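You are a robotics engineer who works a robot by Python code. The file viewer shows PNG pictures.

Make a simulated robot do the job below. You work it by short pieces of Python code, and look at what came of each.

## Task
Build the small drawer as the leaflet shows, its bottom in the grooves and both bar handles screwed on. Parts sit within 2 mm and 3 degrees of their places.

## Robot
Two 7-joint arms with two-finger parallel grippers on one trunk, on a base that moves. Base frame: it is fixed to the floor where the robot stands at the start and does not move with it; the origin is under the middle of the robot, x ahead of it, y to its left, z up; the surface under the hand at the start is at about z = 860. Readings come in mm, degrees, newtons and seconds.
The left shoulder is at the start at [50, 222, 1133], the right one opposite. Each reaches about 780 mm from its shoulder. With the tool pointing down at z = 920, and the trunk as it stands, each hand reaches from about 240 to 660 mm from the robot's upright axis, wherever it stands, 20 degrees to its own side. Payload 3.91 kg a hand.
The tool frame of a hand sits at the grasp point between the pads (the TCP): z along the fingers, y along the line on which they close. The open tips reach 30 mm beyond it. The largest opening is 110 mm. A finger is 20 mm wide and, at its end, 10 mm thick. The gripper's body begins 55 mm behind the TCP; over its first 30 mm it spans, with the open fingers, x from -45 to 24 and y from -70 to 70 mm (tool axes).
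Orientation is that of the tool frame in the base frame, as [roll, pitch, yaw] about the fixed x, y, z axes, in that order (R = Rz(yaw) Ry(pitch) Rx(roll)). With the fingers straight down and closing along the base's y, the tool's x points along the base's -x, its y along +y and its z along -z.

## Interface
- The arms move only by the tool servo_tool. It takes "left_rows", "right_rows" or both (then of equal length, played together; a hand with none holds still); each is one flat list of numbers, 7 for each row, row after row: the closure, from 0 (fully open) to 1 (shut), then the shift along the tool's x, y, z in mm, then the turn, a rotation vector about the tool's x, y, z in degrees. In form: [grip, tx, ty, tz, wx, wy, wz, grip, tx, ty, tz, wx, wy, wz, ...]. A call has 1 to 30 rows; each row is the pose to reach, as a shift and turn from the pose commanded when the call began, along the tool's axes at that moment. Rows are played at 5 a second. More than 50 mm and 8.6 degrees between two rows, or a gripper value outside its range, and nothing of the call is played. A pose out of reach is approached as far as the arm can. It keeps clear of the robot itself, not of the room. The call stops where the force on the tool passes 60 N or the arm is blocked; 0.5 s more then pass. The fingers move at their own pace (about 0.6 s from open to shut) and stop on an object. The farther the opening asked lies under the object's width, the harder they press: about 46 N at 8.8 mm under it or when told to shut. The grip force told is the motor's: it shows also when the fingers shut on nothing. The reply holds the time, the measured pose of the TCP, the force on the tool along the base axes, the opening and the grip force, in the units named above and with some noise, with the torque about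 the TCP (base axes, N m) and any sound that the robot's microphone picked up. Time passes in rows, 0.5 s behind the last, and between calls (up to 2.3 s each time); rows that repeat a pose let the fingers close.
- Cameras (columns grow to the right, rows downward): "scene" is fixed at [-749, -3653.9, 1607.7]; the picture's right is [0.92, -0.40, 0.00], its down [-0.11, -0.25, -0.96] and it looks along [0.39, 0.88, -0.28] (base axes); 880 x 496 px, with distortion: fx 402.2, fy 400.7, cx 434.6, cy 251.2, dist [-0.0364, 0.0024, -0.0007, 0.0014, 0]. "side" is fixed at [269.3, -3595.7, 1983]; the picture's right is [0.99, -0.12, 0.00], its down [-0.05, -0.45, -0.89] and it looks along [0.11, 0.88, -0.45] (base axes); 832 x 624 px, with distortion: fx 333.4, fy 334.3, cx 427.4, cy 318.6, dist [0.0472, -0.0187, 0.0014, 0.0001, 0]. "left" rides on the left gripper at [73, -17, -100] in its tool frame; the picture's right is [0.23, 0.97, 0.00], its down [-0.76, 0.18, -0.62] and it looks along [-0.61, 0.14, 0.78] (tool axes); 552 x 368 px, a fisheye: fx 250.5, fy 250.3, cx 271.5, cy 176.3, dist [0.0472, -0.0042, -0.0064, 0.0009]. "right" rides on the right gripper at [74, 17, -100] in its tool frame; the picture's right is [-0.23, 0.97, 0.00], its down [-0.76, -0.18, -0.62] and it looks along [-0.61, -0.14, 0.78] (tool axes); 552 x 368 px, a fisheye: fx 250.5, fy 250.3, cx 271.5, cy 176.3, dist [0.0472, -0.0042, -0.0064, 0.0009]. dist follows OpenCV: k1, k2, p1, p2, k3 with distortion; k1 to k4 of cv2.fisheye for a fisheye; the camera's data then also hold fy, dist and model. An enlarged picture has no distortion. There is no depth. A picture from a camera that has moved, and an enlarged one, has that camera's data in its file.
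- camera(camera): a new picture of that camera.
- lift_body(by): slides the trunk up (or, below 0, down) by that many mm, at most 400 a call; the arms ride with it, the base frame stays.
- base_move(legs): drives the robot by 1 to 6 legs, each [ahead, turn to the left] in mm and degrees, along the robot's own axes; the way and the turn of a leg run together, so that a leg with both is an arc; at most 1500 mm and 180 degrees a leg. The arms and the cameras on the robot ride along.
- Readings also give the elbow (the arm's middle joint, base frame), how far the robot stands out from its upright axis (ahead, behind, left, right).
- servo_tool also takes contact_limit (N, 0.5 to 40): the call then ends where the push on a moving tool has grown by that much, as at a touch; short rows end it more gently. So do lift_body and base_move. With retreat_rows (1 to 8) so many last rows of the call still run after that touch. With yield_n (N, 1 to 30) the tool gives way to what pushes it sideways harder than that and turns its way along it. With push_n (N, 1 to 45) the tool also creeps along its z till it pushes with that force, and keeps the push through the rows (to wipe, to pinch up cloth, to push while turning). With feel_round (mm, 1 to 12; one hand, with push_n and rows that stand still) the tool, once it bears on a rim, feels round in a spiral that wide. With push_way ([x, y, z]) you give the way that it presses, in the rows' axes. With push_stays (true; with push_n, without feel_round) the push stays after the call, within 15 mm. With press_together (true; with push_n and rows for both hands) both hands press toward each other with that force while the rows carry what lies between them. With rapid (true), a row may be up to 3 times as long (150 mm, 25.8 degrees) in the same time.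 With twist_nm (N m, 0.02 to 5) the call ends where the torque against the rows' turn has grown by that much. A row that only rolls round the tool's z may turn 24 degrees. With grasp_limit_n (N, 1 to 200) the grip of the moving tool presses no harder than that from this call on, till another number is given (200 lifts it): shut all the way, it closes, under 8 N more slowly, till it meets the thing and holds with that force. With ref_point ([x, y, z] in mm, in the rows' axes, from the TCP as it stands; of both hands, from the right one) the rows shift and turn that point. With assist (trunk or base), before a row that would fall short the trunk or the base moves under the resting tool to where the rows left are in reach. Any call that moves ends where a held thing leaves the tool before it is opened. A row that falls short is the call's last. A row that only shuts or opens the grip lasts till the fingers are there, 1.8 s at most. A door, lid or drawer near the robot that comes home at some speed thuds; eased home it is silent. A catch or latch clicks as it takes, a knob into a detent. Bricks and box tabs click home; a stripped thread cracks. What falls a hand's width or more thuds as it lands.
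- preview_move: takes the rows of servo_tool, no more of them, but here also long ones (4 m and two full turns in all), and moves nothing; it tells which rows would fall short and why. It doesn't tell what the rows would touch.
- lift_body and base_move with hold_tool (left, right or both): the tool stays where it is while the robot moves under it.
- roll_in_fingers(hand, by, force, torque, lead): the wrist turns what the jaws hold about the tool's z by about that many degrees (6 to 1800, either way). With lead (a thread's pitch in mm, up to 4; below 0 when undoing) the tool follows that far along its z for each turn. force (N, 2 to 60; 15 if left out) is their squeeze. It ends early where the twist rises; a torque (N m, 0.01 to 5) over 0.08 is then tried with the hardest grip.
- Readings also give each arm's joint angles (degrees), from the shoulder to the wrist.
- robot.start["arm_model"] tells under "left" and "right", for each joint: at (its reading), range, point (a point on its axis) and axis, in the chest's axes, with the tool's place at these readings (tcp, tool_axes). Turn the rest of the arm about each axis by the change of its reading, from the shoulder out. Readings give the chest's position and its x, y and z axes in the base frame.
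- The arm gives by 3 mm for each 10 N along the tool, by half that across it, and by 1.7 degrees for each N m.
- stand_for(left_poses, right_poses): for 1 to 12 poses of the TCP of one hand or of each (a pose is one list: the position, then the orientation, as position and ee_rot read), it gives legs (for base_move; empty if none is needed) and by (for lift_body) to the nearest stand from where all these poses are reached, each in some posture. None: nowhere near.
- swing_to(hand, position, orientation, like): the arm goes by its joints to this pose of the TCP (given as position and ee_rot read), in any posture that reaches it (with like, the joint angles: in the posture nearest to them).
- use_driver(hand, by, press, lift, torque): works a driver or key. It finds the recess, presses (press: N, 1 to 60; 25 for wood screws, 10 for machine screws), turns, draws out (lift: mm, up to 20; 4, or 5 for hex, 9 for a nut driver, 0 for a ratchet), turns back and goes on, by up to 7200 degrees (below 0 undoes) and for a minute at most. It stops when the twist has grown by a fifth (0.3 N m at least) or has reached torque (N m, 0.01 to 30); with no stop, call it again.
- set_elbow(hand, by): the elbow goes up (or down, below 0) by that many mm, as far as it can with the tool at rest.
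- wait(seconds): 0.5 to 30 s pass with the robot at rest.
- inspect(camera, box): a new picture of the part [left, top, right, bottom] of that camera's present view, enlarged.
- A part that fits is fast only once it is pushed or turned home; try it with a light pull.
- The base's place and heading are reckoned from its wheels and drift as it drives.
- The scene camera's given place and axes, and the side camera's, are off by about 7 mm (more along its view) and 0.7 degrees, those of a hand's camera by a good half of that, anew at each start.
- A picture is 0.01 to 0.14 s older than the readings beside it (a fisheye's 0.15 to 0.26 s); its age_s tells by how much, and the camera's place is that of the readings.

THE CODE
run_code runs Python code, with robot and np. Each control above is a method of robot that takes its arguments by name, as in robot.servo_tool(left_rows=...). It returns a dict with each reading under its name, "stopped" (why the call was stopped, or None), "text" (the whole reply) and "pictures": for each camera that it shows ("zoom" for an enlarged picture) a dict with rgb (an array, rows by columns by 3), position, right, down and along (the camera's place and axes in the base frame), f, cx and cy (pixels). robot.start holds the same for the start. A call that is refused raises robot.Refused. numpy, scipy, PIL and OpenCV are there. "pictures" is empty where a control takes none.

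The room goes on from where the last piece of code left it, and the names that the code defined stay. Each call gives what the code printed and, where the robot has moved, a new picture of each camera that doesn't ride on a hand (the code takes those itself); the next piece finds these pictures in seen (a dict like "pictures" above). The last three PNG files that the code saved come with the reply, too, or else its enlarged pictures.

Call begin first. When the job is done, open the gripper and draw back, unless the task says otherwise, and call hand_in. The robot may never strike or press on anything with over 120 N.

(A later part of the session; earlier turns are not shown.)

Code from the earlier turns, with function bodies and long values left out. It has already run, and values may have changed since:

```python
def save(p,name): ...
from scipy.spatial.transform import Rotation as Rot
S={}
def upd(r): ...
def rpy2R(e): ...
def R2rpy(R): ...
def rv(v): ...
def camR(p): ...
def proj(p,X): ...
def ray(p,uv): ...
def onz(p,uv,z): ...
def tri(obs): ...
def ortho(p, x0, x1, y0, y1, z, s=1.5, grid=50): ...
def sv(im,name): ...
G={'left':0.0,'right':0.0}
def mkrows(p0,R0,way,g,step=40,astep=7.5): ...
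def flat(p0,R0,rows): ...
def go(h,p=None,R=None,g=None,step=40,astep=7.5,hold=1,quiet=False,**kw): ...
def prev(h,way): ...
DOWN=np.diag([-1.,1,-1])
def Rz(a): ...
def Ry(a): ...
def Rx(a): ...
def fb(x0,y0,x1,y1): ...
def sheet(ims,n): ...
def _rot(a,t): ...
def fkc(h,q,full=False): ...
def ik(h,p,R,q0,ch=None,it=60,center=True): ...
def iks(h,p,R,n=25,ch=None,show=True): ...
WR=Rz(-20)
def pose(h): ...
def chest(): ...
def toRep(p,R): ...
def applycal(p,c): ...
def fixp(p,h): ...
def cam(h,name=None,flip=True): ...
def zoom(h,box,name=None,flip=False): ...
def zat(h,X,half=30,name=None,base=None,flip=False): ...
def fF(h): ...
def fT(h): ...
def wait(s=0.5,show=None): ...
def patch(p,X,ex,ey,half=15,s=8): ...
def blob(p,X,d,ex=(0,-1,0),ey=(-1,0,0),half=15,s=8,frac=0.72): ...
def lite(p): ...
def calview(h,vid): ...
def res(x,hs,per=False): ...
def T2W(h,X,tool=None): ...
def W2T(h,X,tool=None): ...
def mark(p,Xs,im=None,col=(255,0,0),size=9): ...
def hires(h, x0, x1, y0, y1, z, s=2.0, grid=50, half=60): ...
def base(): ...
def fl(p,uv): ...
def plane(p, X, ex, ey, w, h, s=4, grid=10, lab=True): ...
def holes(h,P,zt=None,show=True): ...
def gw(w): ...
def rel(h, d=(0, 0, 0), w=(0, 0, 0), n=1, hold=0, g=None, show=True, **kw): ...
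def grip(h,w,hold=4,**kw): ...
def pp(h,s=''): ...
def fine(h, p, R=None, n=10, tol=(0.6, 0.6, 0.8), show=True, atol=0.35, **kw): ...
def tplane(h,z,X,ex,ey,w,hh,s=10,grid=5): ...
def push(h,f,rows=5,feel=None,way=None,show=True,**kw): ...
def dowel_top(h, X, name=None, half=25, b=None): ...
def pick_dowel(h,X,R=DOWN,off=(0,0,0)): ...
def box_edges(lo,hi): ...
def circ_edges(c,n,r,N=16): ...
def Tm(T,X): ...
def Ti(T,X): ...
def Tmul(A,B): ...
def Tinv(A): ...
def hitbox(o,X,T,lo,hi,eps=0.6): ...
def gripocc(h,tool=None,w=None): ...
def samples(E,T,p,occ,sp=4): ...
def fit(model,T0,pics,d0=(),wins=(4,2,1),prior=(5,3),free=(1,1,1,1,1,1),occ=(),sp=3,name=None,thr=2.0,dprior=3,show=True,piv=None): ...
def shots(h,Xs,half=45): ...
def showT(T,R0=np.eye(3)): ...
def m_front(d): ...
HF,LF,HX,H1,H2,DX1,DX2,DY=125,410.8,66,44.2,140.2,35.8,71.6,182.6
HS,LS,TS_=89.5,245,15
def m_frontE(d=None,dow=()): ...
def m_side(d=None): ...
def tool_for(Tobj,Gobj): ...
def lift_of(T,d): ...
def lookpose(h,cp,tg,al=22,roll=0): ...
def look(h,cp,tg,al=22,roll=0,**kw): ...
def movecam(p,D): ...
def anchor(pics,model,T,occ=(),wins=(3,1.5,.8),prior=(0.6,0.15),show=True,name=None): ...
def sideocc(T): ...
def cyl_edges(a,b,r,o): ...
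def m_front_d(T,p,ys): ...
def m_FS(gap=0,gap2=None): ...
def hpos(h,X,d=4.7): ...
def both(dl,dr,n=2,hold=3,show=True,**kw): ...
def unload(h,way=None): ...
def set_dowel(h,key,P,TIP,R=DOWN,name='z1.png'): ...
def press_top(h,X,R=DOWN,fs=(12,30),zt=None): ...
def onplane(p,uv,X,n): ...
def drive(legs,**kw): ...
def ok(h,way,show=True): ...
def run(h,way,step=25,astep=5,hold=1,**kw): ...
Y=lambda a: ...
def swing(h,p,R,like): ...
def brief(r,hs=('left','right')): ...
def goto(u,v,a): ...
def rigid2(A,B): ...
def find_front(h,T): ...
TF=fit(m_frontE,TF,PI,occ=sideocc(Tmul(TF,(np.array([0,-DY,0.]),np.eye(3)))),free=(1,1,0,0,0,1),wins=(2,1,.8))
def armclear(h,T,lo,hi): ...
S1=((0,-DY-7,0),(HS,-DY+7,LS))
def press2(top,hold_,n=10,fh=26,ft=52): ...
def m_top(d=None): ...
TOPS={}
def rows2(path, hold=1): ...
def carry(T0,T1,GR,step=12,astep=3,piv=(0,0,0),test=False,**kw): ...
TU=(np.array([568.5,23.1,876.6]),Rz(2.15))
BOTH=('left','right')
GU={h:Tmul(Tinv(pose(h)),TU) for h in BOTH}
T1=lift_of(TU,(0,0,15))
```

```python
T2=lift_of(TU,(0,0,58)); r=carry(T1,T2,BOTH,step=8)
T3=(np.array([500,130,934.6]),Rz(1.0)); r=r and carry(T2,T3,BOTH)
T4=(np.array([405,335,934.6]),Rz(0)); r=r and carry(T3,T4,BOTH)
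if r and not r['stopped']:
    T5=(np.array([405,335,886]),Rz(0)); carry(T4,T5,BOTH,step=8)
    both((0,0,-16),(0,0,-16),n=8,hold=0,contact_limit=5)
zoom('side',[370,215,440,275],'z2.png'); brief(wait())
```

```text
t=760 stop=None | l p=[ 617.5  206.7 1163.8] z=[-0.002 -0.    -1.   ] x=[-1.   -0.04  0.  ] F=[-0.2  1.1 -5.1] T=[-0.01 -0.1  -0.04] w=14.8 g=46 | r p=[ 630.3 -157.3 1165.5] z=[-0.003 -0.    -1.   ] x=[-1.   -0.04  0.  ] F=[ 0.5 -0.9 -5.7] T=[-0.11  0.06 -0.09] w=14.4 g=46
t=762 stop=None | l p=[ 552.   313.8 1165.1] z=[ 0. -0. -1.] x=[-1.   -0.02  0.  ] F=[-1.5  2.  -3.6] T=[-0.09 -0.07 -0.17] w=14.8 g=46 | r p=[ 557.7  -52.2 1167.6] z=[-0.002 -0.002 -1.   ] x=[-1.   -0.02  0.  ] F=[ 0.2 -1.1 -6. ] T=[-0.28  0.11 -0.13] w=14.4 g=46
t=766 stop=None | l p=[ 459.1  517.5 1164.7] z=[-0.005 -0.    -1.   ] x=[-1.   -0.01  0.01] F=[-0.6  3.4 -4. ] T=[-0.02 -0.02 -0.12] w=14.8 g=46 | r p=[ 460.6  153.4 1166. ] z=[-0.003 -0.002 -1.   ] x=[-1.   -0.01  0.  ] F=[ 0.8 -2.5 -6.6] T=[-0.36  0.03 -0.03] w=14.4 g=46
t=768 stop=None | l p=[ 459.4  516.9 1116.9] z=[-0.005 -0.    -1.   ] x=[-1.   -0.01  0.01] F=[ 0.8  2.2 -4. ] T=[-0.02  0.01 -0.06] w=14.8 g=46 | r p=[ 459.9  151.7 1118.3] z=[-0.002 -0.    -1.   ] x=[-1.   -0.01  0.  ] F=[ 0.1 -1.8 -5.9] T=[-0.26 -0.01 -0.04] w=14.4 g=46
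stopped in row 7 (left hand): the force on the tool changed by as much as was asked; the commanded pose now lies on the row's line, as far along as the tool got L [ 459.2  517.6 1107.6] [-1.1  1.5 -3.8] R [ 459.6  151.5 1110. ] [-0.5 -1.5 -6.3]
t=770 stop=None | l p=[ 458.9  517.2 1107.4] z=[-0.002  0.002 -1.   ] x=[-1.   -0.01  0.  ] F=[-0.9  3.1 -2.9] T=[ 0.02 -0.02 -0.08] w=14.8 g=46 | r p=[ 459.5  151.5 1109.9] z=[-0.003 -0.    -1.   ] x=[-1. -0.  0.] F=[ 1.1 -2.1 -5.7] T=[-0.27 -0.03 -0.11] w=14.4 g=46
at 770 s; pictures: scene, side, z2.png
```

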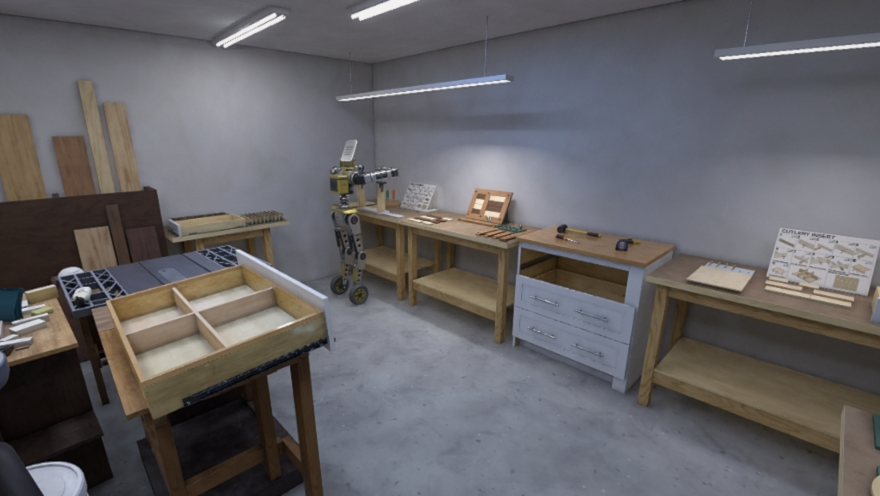

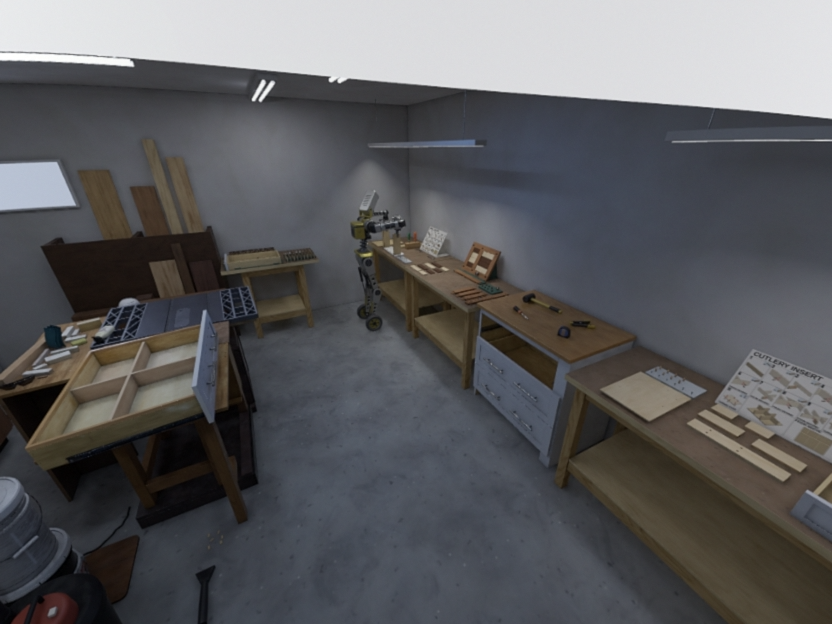

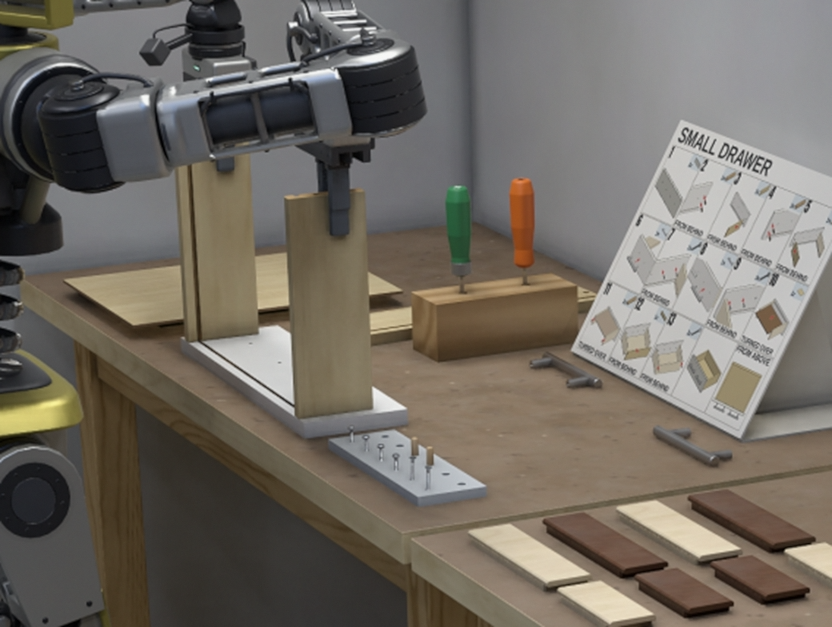

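```python
def objT():
    Ts=[Tmul(pose(h),GU[h]) for h in BOTH]; a=Tm(Ts[0],(0,DY,0)); b=Tm(Ts[1],(0,-DY,0))
    R=Rot.from_matrix([T[1] for T in Ts]).mean().as_matrix(); return ((a+b)/2,R)
both((0,0,6),(0,0,6),hold=1); both((27,0,0),(27,0,0),n=4,hold=1); both((0,0,-9.5),(0,0,-9.5),n=4,hold=3)
showT(objT())
drive([[-165,0]],hold_tool='both'); showT(objT()); print(S['left_joint angles'],S['right_joint angles'])
```

```text
None L [ 459.3  516.9 1114.6] [-1.7  2.  -4.3] R [ 459.9  152.5 1115.3] [ 0.5 -2.  -5.6]
None L [ 486.7  516.1 1114.2] [-0.9  2.5 -3.9] R [ 486.9  151.8 1114.3] [ 0.3 -2.  -6.2]
None L [ 485.9  516.7 1107.5] [0.2 1.7 2.1] R [ 484.7  152.3 1109.1] [ 0.9 -5.2  3.9]
T [430.23 335.11 877.  ] [ 0.   -0.1   0.15]
t=778 stop=None | l p=[ 486.1  516.9 1107.7] z=[-0.003  0.002 -1.   ] x=[-1.   -0.01  0.  ] F=[-1.4  3.2  1.6] T=[ 0.04  0.01 -0.13] w=14.8 g=46 | r p=[ 485.1  153.1 1108.1] z=[-0.002 -0.    -1.   ] x=[-1. -0.  0.] F=[-1.8 -2.7  2.5] T=[-0.28  0.07 -0.12] w=14.4 g=46
base [-74.66 227.02   0.7 ] out [610.0, 293.0, 447.0, 333.0]
T [430.13 335.58 876.7 ] [-0.05 -0.    0.  ]
[94.4, 37.2, -86.6, 62.2, 90.3, -97.2, 24.5] [97.0, 12.9, -91.4, 57.7, -84.2, 93.9, -134.4]
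at 778 s; pictures: scene, side
```

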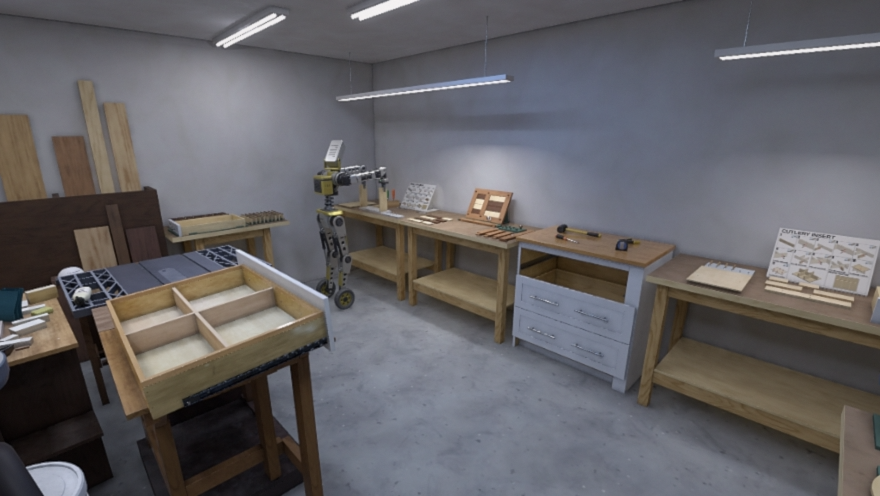

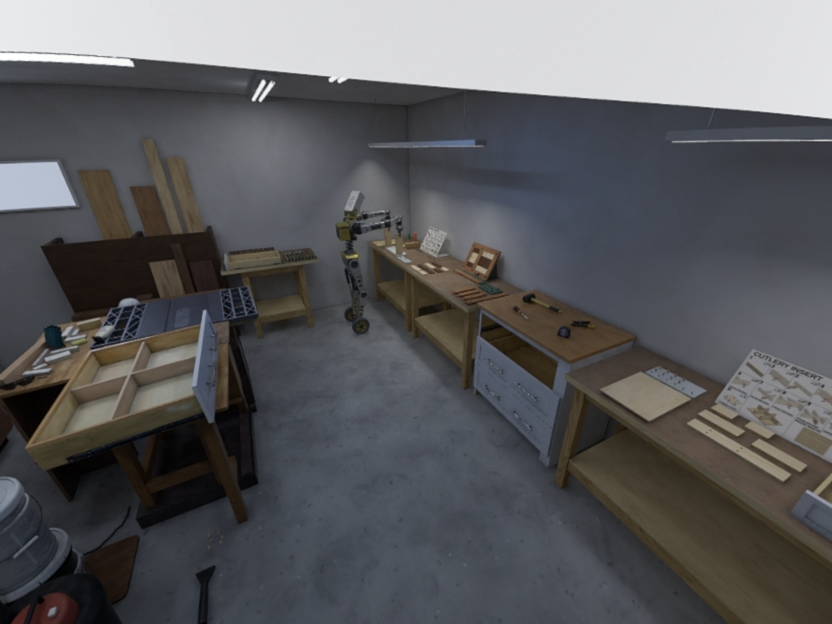

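```python
PIV=np.array([0,0,-18.])
def tilt(th,u,v=335.3,dz=0):
    R=Ry(-th); return (np.array([u,v,858.6+dz])-R@PIV,R)
T0=objT(); carry(T0,tilt(15,430.1),BOTH,piv=PIV,astep=1.5)
T0=objT(); carry(T0,tilt(30,430.1),BOTH,piv=PIV,astep=1.5)
z=zoom('side',[350,215,420,275]); sv(mark(z,Tm(objT(),[(0,-205,-18),(125,-205,-18),(0,-190,245)])),'z2.png'); showT(objT())
```

```text
t=781 stop=None | l p=[ 420.7  516.7 1114.1] z=[ 0.254  0.004 -0.967] x=[-0.97 -0.   -0.25] F=[ 0.6  0.7 -5.1] T=[-0.15  0.33 -0.06] w=14.8 g=46 | r p=[ 420.   151.9 1115.4] z=[ 0.252  0.001 -0.968] x=[-0.97 -0.   -0.25] F=[-0.2 -0.  -3.6] T=[ 0.01  0.22 -0.03] w=14.4 g=46
t=783 stop=None | l p=[ 353.2  517.2 1103. ] z=[ 0.506  0.003 -0.863] x=[-0.86 -0.   -0.51] F=[-0.1  0.8  0.3] T=[ 0.01  0.03 -0.01] w=14.8 g=46 | r p=[ 352.7  152.6 1102.5] z=[ 0.506  0.003 -0.863] x=[-0.86 -0.   -0.51] F=[ 1.   0.3 -0.2] T=[-0.06  0.04 -0.04] w=14.4 g=47
T [422.7  335.88 875.44] [  0.06 -30.55  -0.01]
at 783 s; pictures: scene, side, z2.png
```

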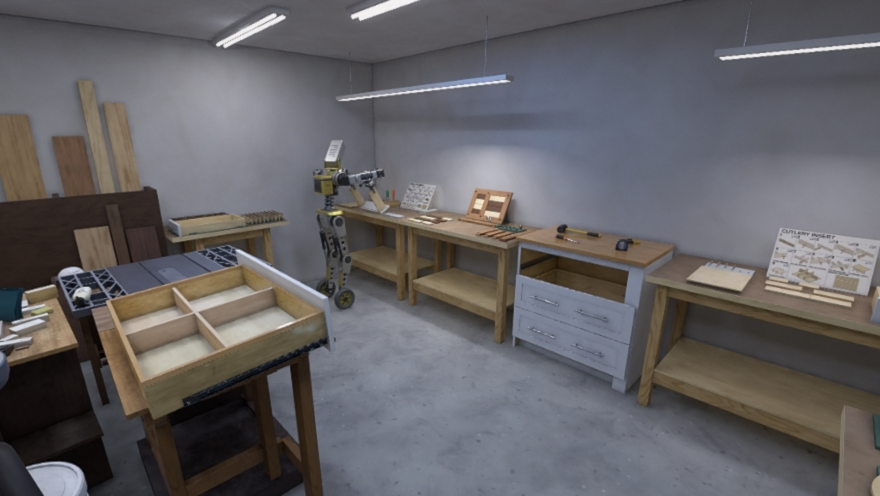

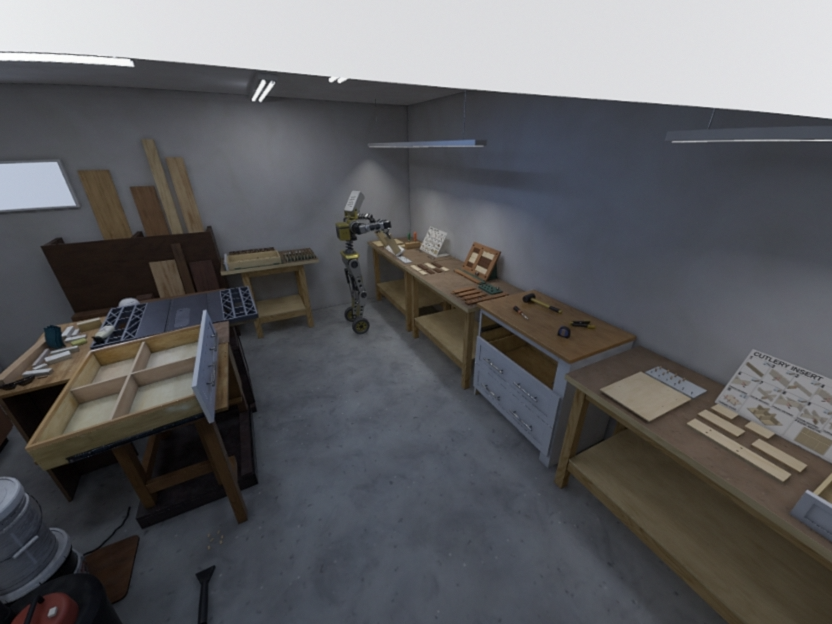

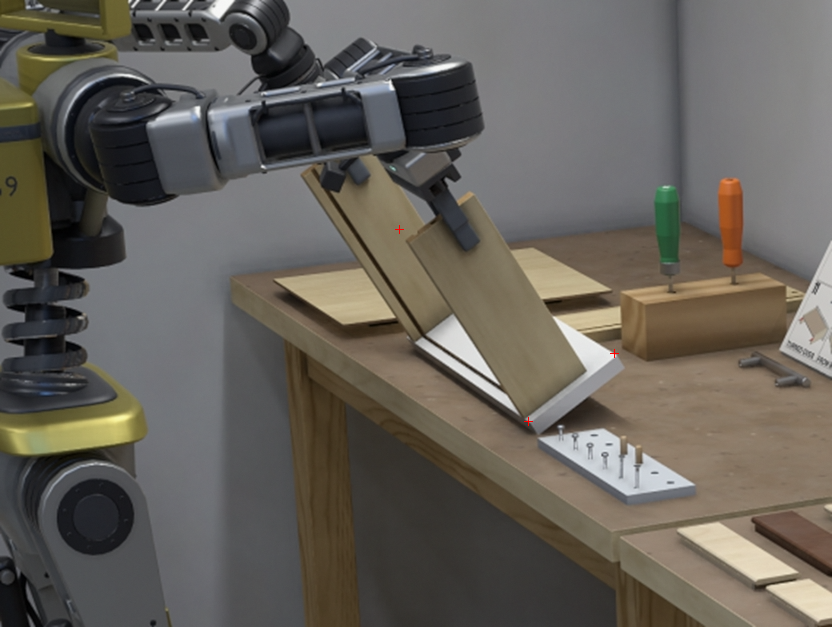

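```python
r=drive([[-170,0]],hold_tool='both')
r=carry(objT(),tilt(50,430.1),BOTH,piv=PIV,astep=1.5)
r=r and carry(objT(),tilt(70,445),BOTH,piv=PIV,astep=1.5)
r=r and carry(objT(),tilt(78,485),BOTH,piv=PIV,astep=1.5,step=4)
z=zoom('side',[340,215,420,285],'z2.png'); showT(objT()); print(S['left_joint angles'],S['right_joint angles'])
```

```text
t=787 stop=None | l p=[ 351.6  517.  1101.7] z=[ 0.505  0.001 -0.863] x=[-0.86 -0.   -0.5 ] F=[-1.5  0.1  0. ] T=[0.01 0.12 0.  ] w=14.8 g=46 | r p=[ 350.7  151.5 1102.3] z=[ 0.503  0.002 -0.864] x=[-0.86 -0.   -0.5 ] F=[ 0.4 -0.8 -0.2] T=[-0.07  0.1  -0.01] w=14.4 g=46
base [-249.59  222.69    0.8 ] out [626.0, 293.0, 498.0, 377.0]
t=790 stop=None | l p=[ 275.6  516.1 1065.8] z=[ 0.767 -0.002 -0.641] x=[-0.64 -0.   -0.77] F=[-1.7 -1.5  2.1] T=[-0.04  0.27  0.05] w=14.8 g=46 | r p=[ 276.8  150.2 1066.2] z=[ 0.765  0.006 -0.644] x=[-0.64 -0.   -0.76] F=[ 0.7  3.  -3.9] T=[ 0.13  0.07 -0.25] w=14.4 g=46
t=794 stop=None | l p=[226.4 517.8 997.8] z=[ 0.948  0.003 -0.319] x=[-0.32 -0.   -0.95] F=[-2.6  0.2  5. ] T=[-0.09 -0.45  0.03] w=14.8 g=46 | r p=[228.4 152.9 997.6] z=[ 0.943  0.005 -0.334] x=[-0.33 -0.   -0.94] F=[-1.6 -0.3 -0.7] T=[-0.02 -0.33 -0.25] w=14.4 g=46
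right hand would fall short: row 3, 4, 5, 6, 7, 8, 9, 10, 11 (row 3: joint 3, 5 at its end (1 is at the shoulder); short by 4.0 mm and 1.0 degrees; another posture of the arm reaches the last pose; with assist the robot looks for a place from which the rows are in reach)
T [428.11 336.67 870.32] [  0.13 -71.1    0.04]
[54.1, 72.1, -91.0, 122.4, -23.3, -52.2, 104.8] [103.6, 4.2, -145.6, 117.2, -164.7, 87.3, -32.3]
at 793 s; pictures: scene, side, z2.png
```

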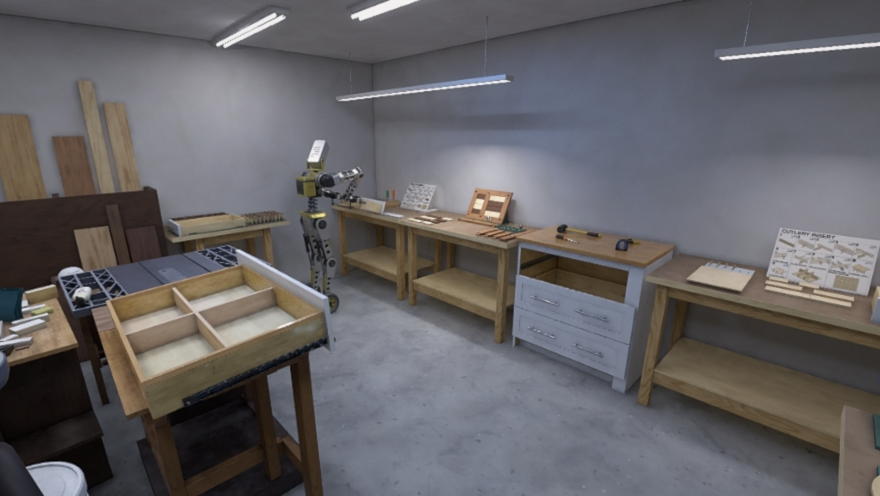

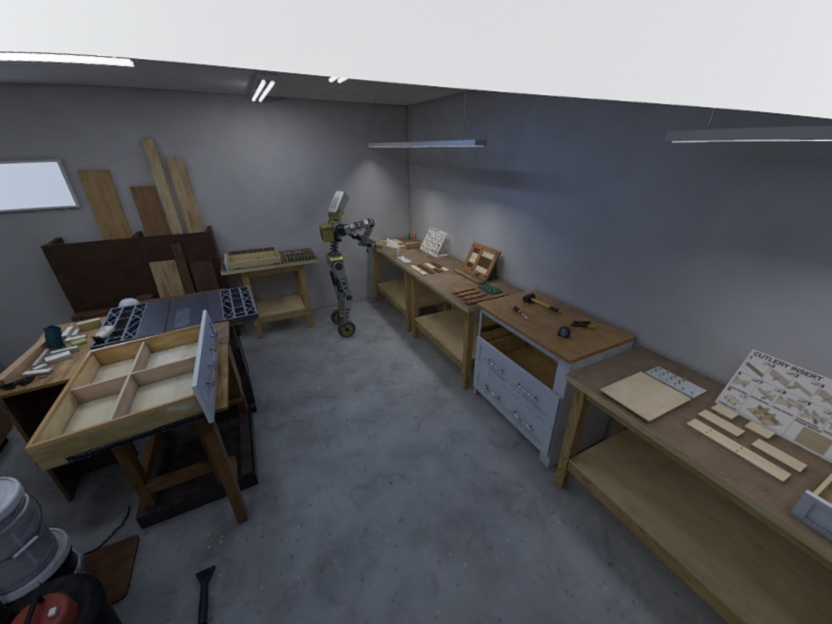

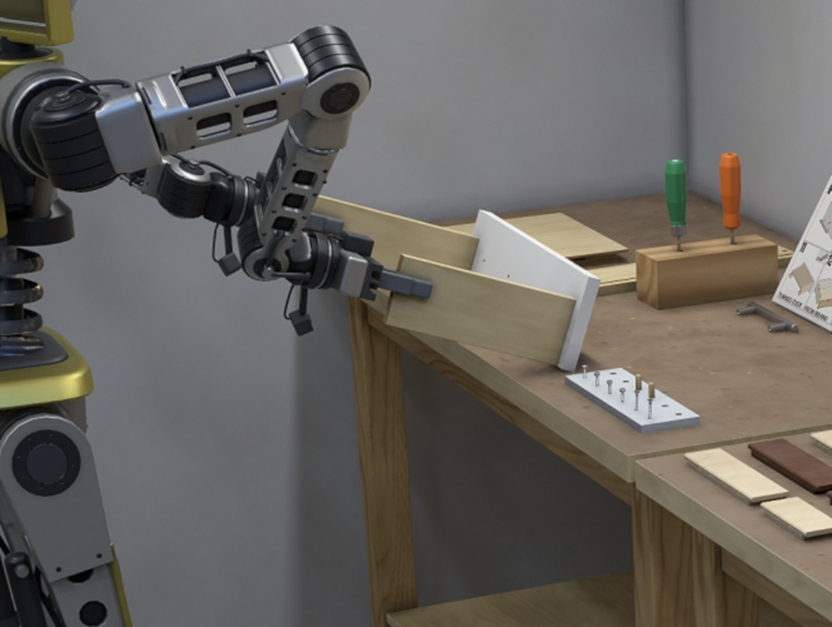

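```python
r=upd(robot.set_elbow(hand='right',by=-150)); brief(r); print(S['right_joint angles'],WR@np.array(S['right_elbow']))
r=carry(objT(),tilt(78,485),BOTH,piv=PIV,astep=1.5,step=4)
r=r and carry(objT(),tilt(87.5,485),BOTH,piv=PIV,astep=1.0,step=4)
z=zoom('side',[340,215,420,285],'z2.png'); showT(objT()); print(S['left_joint angles'],S['right_joint angles'])
```

```text
t=794 stop=None | l p=[226.3 517.8 997.8] z=[ 0.948  0.003 -0.317] x=[-0.32 -0.   -0.95] F=[-3.7 -0.6  5.5] T=[-0.02 -0.47  0.08] w=14.8 g=46 | r p=[228.3 153.  997.6] z=[ 0.943  0.005 -0.334] x=[-0.33 -0.   -0.94] F=[-0.8 -0.9 -0.6] T=[ 0.01 -0.39 -0.25] w=14.4 g=46
   right hand out of reach, approached as far as the arm can: row 1
[103.6, 4.2, -145.6, 117.2, -164.7, 87.3, -32.4] [  97.54   -4.22 1296.  ]
right hand would fall short: row 3, 4, 5, 6, 7, 8, 9, 10, 11 (row 3: joint 3, 5 at its end (1 is at the shoulder); short by 4.0 mm and 1.0 degrees; another posture of the arm reaches the last pose; with assist the robot looks for a place from which the rows are in reach)
T [428.15 336.78 870.49] [  0.14 -71.15   0.03]
[54.1, 72.1, -91.0, 122.4, -23.3, -52.2, 104.8] [103.6, 4.2, -145.6, 117.2, -164.7, 87.3, -32.4]
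at 794 s; pictures: scene, side, z2.png
```

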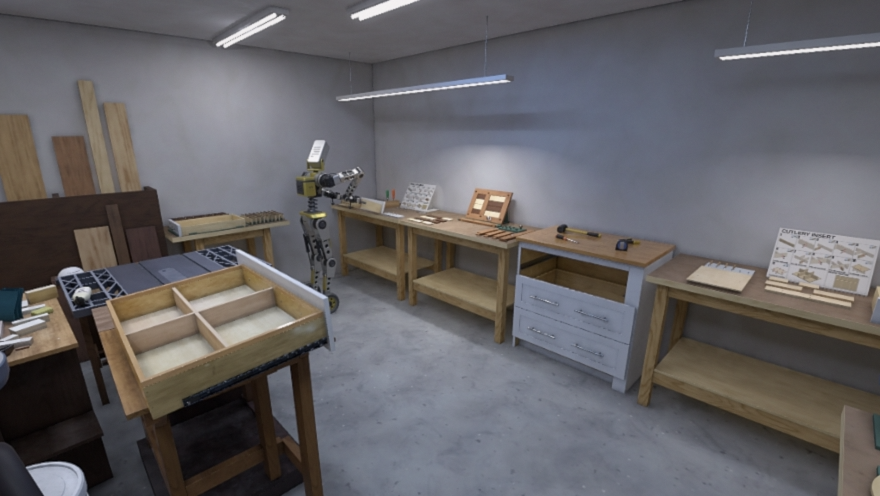

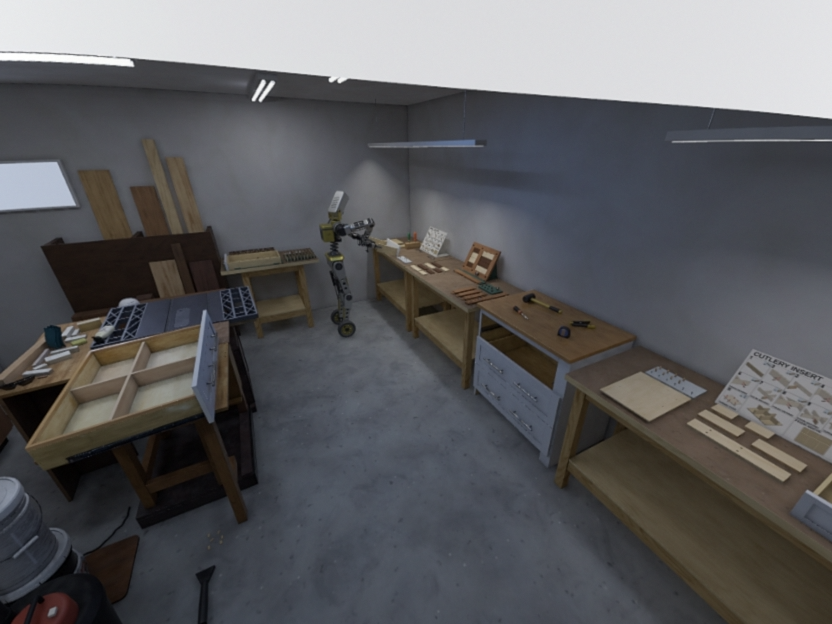

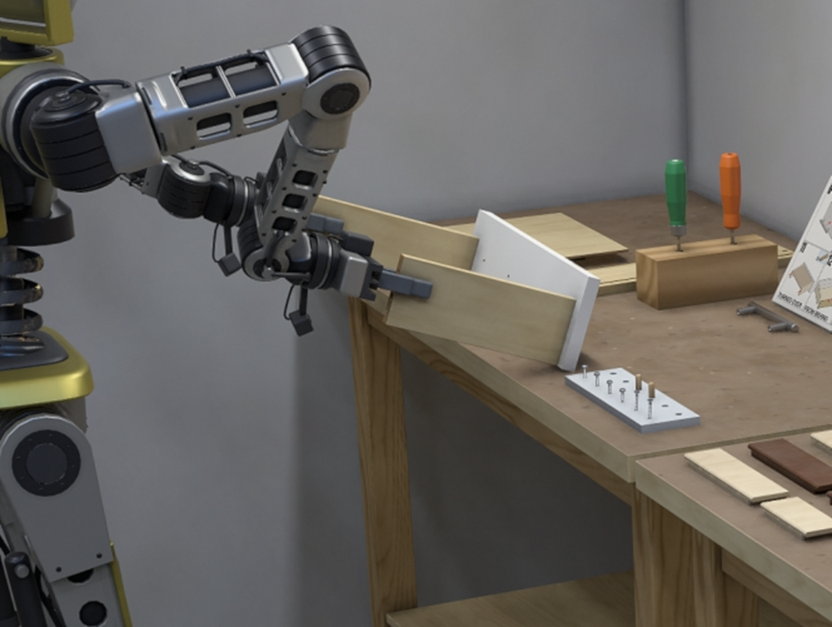

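```python
r=drive([[40,0]]); showT(objT()); print(Tm(objT(),PIV))
GU['left']=Tmul(Tinv(pose('left')),objT())
grip('right',45); brief(wait())
rel('right',-pose('right')[1][:,2]*30,n=3); 
T0=Tmul(pose('left'),GU['left']); pv=Tm(T0,PIV); showT(T0)
z=zoom('side',[340,215,420,285],'z2.png')
```

```text
t=795 stop=None | l p=[268.2 518.8 996. ] z=[ 0.947 -0.    -0.322] x=[-0.32 -0.   -0.95] F=[-1.4 -0.1  4.9] T=[ 0.01 -0.4  -0.02] w=14.8 g=46 | r p=[269.  152.9 996.6] z=[ 0.941  0.006 -0.337] x=[-0.34 -0.   -0.94] F=[ 1.   0.7 -3.9] T=[-0.02 -0.33 -0.34] w=14.4 g=46
base [-204.42  225.73    0.6 ] out [511.0, 293.0, 561.0, 300.0]
T [468.92 337.01 868.22] [  0.12 -70.9   -0.02]
[485.93 337.04 862.33]
t=797 stop=None | r p=[ 270.9  152.5 1000.9] z=[ 0.941  0.001 -0.337] x=[-0.34 -0.   -0.94] F=[-0.4 -0.1 -0.1] T=[ 0.02 -0.01  0.02] w=44.6 g=0
t=798 stop=None | l p=[268.7 518.8 996.4] z=[ 0.948  0.003 -0.319] x=[-0.32 -0.   -0.95] F=[ 0.6  0.4 -1.8] T=[-0.03  0.26 -0.01] w=14.8 g=46 | r p=[ 271.3  152.6 1000.6] z=[ 0.941  0.008 -0.337] x=[-0.34 -0.   -0.94] F=[-0.9  0.1  0.4] T=[-0.01 -0.01 -0.02] w=44.6 g=0
t=800 stop=None | r p=[ 241.   152.6 1006.9] z=[ 0.942  0.006 -0.335] x=[-0.34 -0.   -0.94] F=[0.3 0.4 1.2] T=[ 0.01 -0.    0.01] w=44.6 g=0
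T [470.64 337.85 869.21] [  0.27 -71.1    0.13]
at 799 s; pictures: scene, side, z2.png
```

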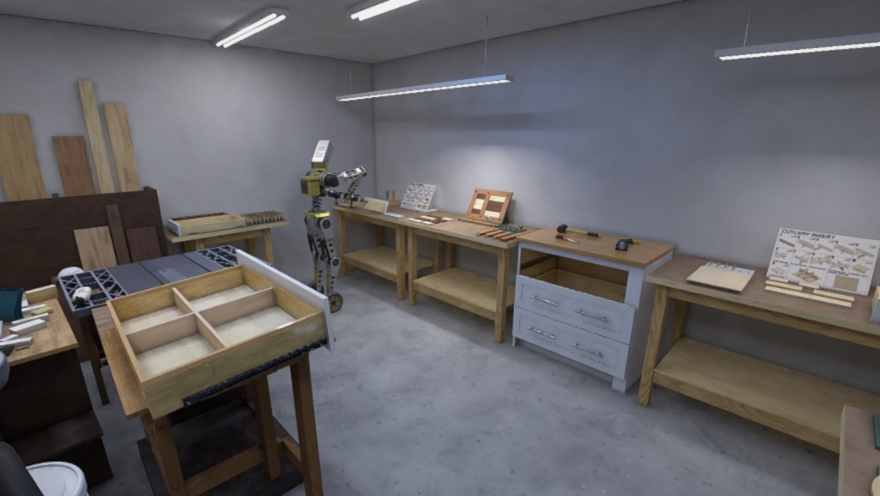

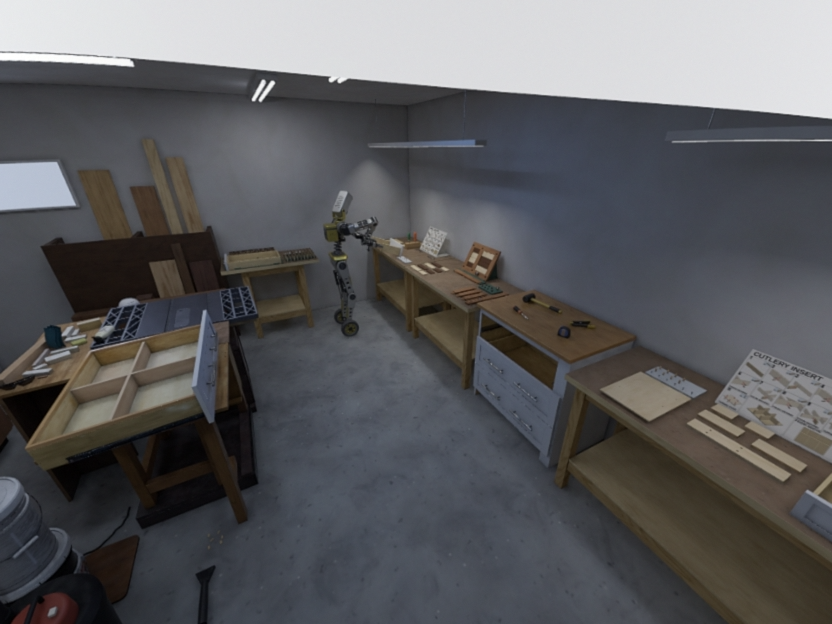

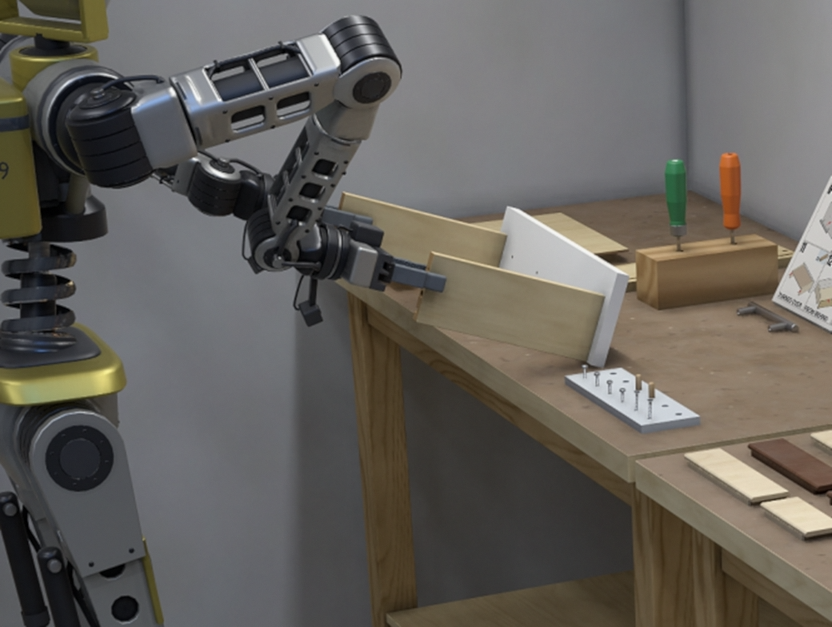

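```python
LT=lambda:Tmul(pose('left'),GU['left'])
r=carry(LT(),tilt(88,pv[0],pv[1],dz=1),('left',),piv=PIV,astep=1.0)
if r:
    rel('left',(0,0,-14),w=(0,-2,0),n=10,contact_limit=3); brief(wait(),('left',)); showT(LT())
z=zoom('side',[340,215,420,285],'z2.png')
```

```text
t=803 stop=None | l p=[241.1 519.6 927.5] z=[ 1.    -0.009 -0.023] x=[-0.02 -0.   -1.  ] F=[-0.9 -0.1 -0.4] T=[-0.01 -0.57 -0.04] w=14.8 g=46
t=805 stop=w 9 (left hand): the force on the tool changed by as much as was asked | l p=[241.2 520.9 918.4] z=[ 1.    -0.007 -0.005] x=[-0.01 -0.   -1.  ] F=[ 0.4 -0.4 -1.9] T=[ 0.05 -0.23 -0.01] w=14.8 g=47
t=806 stop=None | l p=[239.9 520.8 919.1] z=[ 1.    -0.009 -0.009] x=[-0.01 -0.   -1.  ] F=[ 0.6  0.1 -1.5] T=[-0.01 -0.09 -0.01] w=14.8 g=46
T [468.99 337.04 860.79] [ -0.25 -89.2   -0.4 ]
at 806 s; pictures: scene, side, z2.png
```

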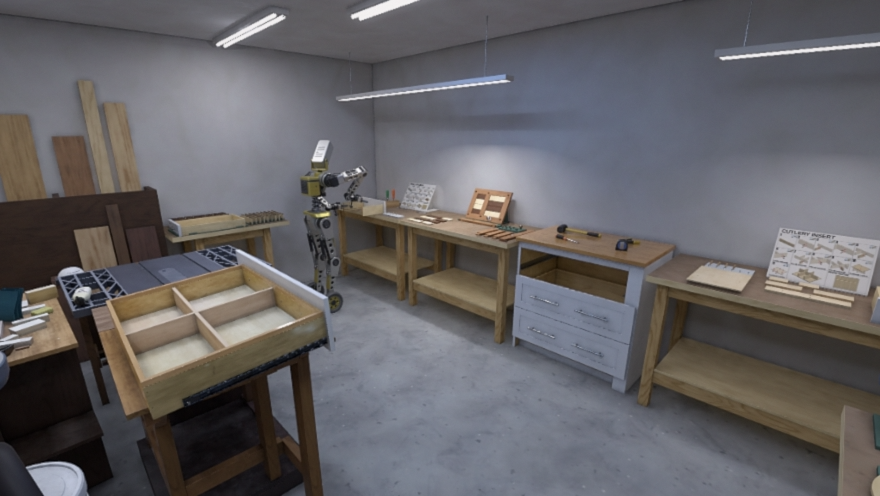

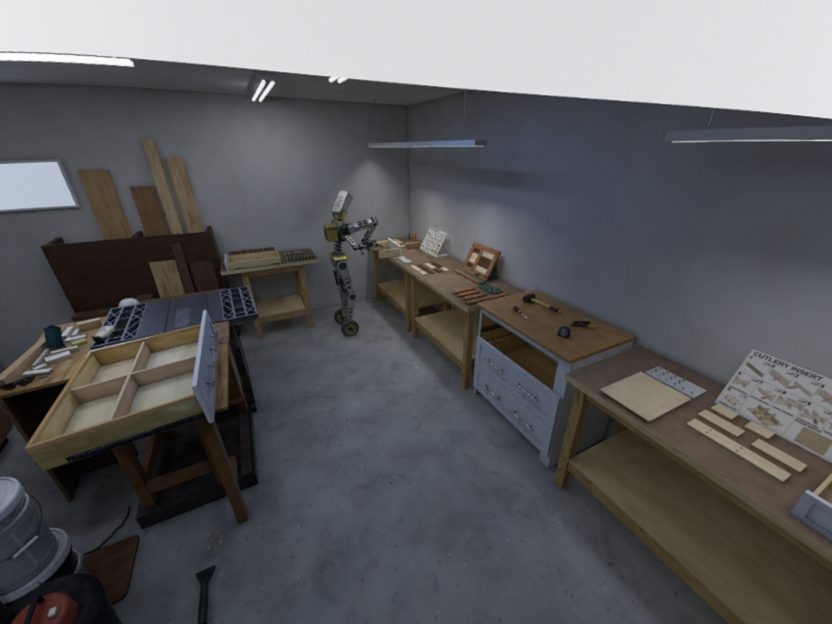

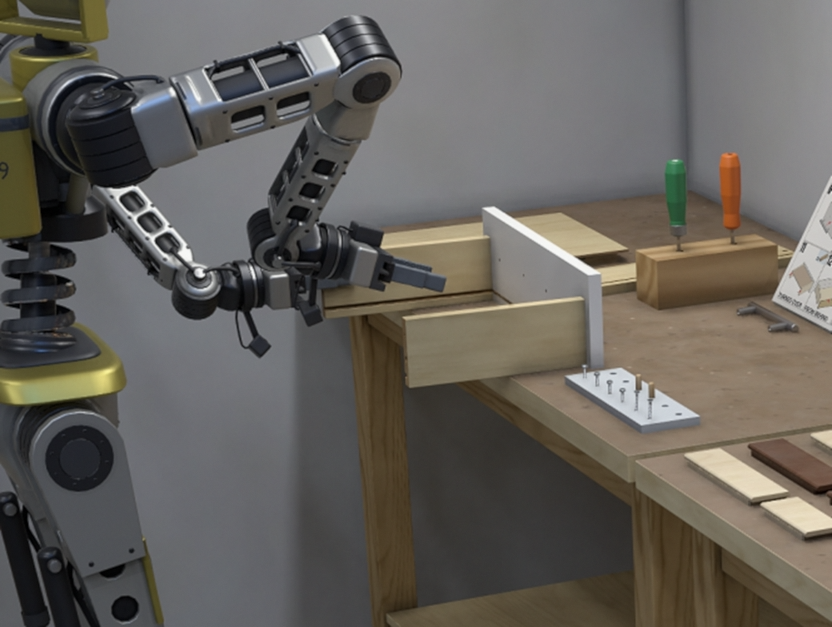

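```python
rel('left',(0,0,-1.5),hold=2,show=False); grip('left',50); 
drive([[-90,0]])
w=[((170,560,1050),Ry(-60)@DOWN),((200,480,1180),Ry(-20)@DOWN)]
if ok('left',w): run('left',w,step=35,astep=6)
w=[((170,120,1080),Ry(-45)@DOWN),((180,20,1180),Ry(-20)@DOWN)]
if ok('right',w): run('right',w,step=35,astep=6)
zoom('side',[340,215,420,285],'z2.png');
```

```text
t=810 stop=None | l p=[240.5 520.  921.3] z=[ 1.    -0.009  0.   ] x=[ 0.  0. -1.] F=[-1.6  0.   0.8] T=[0.03 0.01 0.02] w=49.2 g=0
t=811 stop=None | l p=[151.2 519.1 921.2] z=[ 1.    -0.009 -0.001] x=[-0. -0. -1.] F=[-0.2  0.1 -0.4] T=[-0.02 -0.02  0.04] w=49.2 g=0 | r p=[ 151.5  150.8 1013.7] z=[ 0.941  0.005 -0.337] x=[-0.34 -0.   -0.94] F=[ 0.1  0.4 -0.5] T=[-0.02 -0.   -0.01] w=44.6 g=0
base [-295.62  223.7     0.7 ] out [481.0, 293.0, 539.0, 299.0]
every row is in reach
t=816 stop=None | l p=[ 197.4  480.3 1182.8] z=[ 0.345  0.001 -0.938] x=[-0.94  0.   -0.35] F=[1.  0.2 0.7] T=[ 0.02 -0.02 -0.03] w=49.2 g=0
[95.3, 53.0, -73.8, 101.5, 82.4, -95.6, 46.0]
every row is in reach
t=819 stop=None | r p=[ 180.3   20.6 1181.1] z=[ 0.345 -0.001 -0.938] x=[-0.94  0.   -0.35] F=[-1.2  0.3  1. ] T=[-0.01 -0.01 -0.05] w=44.6 g=0
[133.3, 45.2, -122.5, 107.7, -78.9, 70.9, -123.2]
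at 819 s; pictures: scene, side, z2.png
```

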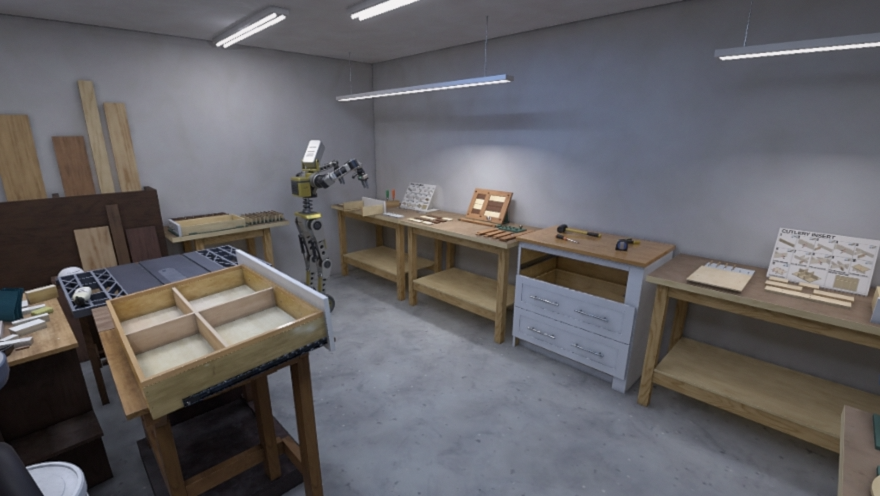

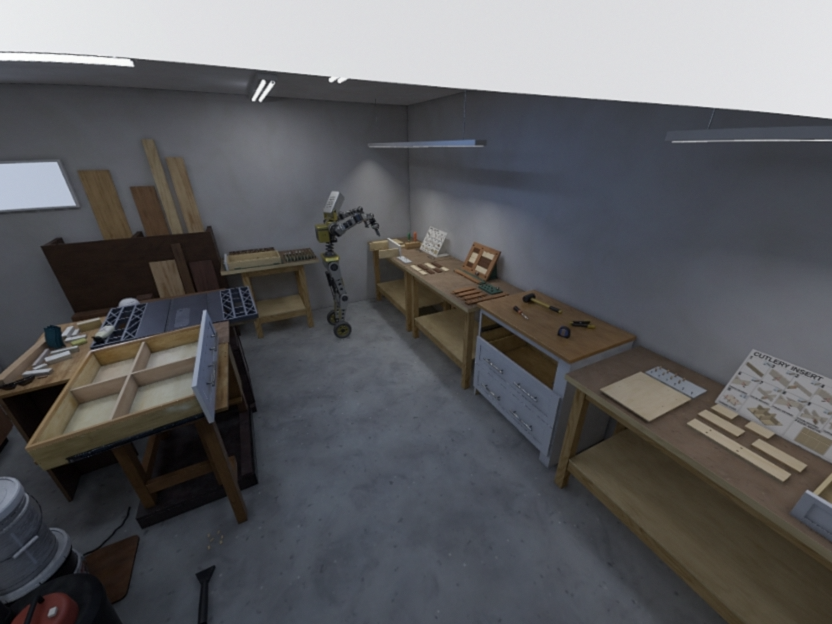

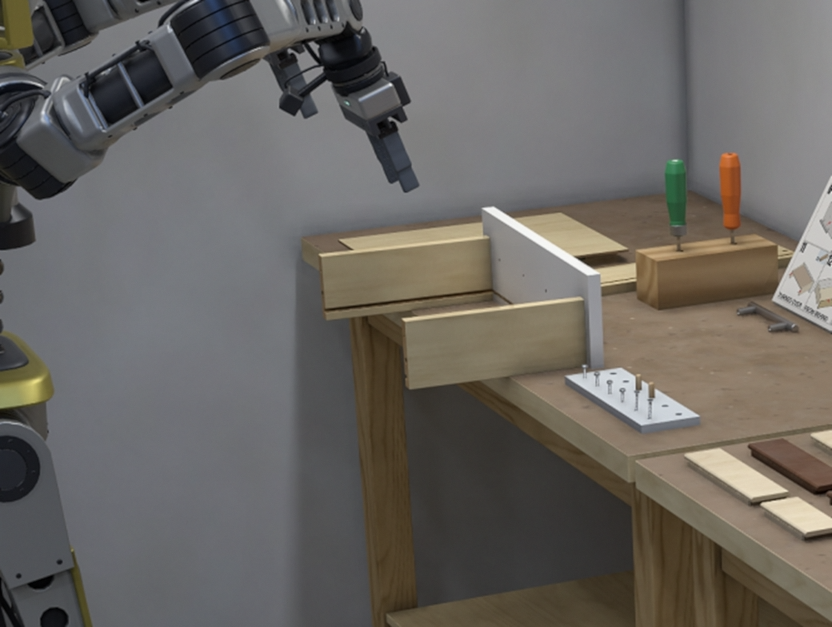

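```python
drive([[365,0]]); b=base(); drive([[0,-12-b[2]]])
run('left',[((580,370,1100),Ry(-30)@DOWN)],step=35,astep=6,hold=3); grip('left',70,show=False)
A1=zat('left',(710,388,990),70)
run('left',[((660,330,1150),Rz(30)@Ry(-10)@DOWN),((690,275,1120),Rz(75)@Ry(-12)@DOWN)],step=35,astep=6,hold=3)
A2=zat('left',(710,388,990),70)
a=plane(A1,(710,387,990),(0,-1,0),(0,0,-1),70,160,5); b=plane(A2,(710,387,990),(1,0,0),(0,0,-1),70,160,5)
sv(np.hstack([a,b]),'z1.png')
```

```text
t=822 stop=None | l p=[ 566.   490.1 1181.8] z=[ 0.345 -0.001 -0.938] x=[-0.94 -0.   -0.35] F=[ 0.6  0.3 -0.2] T=[ 0.03  0.01 -0.05] w=49.2 g=0 | r p=[ 551.5   30.3 1181.1] z=[ 0.347  0.001 -0.938] x=[-0.94 -0.   -0.35] F=[ 0.   0.6 -0.3] T=[-0.02  0.01 -0.01] w=44.6 g=0
base [ 75.61 228.2    1.  ] out [519.0, 293.0, 518.0, 494.0]
t=824 stop=None | l p=[ 612.4  372.4 1181.8] z=[ 0.336 -0.078 -0.938] x=[-0.91  0.21 -0.35] F=[-0.7 -0.1  0.7] T=[-0.04  0.    0.  ] w=49.2 g=0 | r p=[ 495.1  -74.2 1181.4] z=[ 0.337 -0.077 -0.938] x=[-0.91  0.21 -0.35] F=[-0.2  0.4  0. ] T=[ 0.02 -0.02  0.02] w=44.6 g=0
base [ 71.19 229.81 -12.2 ] out [519.0, 293.0, 518.0, 494.0]
t=825 stop=None | l p=[ 579.5  368.3 1102.4] z=[ 0.502  0.001 -0.865] x=[-0.87  0.   -0.5 ] F=[-1.  -0.2  0.2] T=[-0.02  0.01  0.02] w=49.2 g=0
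[84.8, 58.6, -78.9, 121.1, 62.2, -88.5, 72.8]
t=831 stop=None | l p=[ 690.4  274.2 1118.5] z=[ 0.049  0.204 -0.978] x=[-0.24 -0.95 -0.21] F=[-0.1 -0.6  0.6] T=[0.   0.   0.04] w=69.6 g=0
[92.1, 13.5, -78.8, 46.9, 72.8, -105.9, 118.2]
at 831 s; pictures: scene, side, z1.png
```

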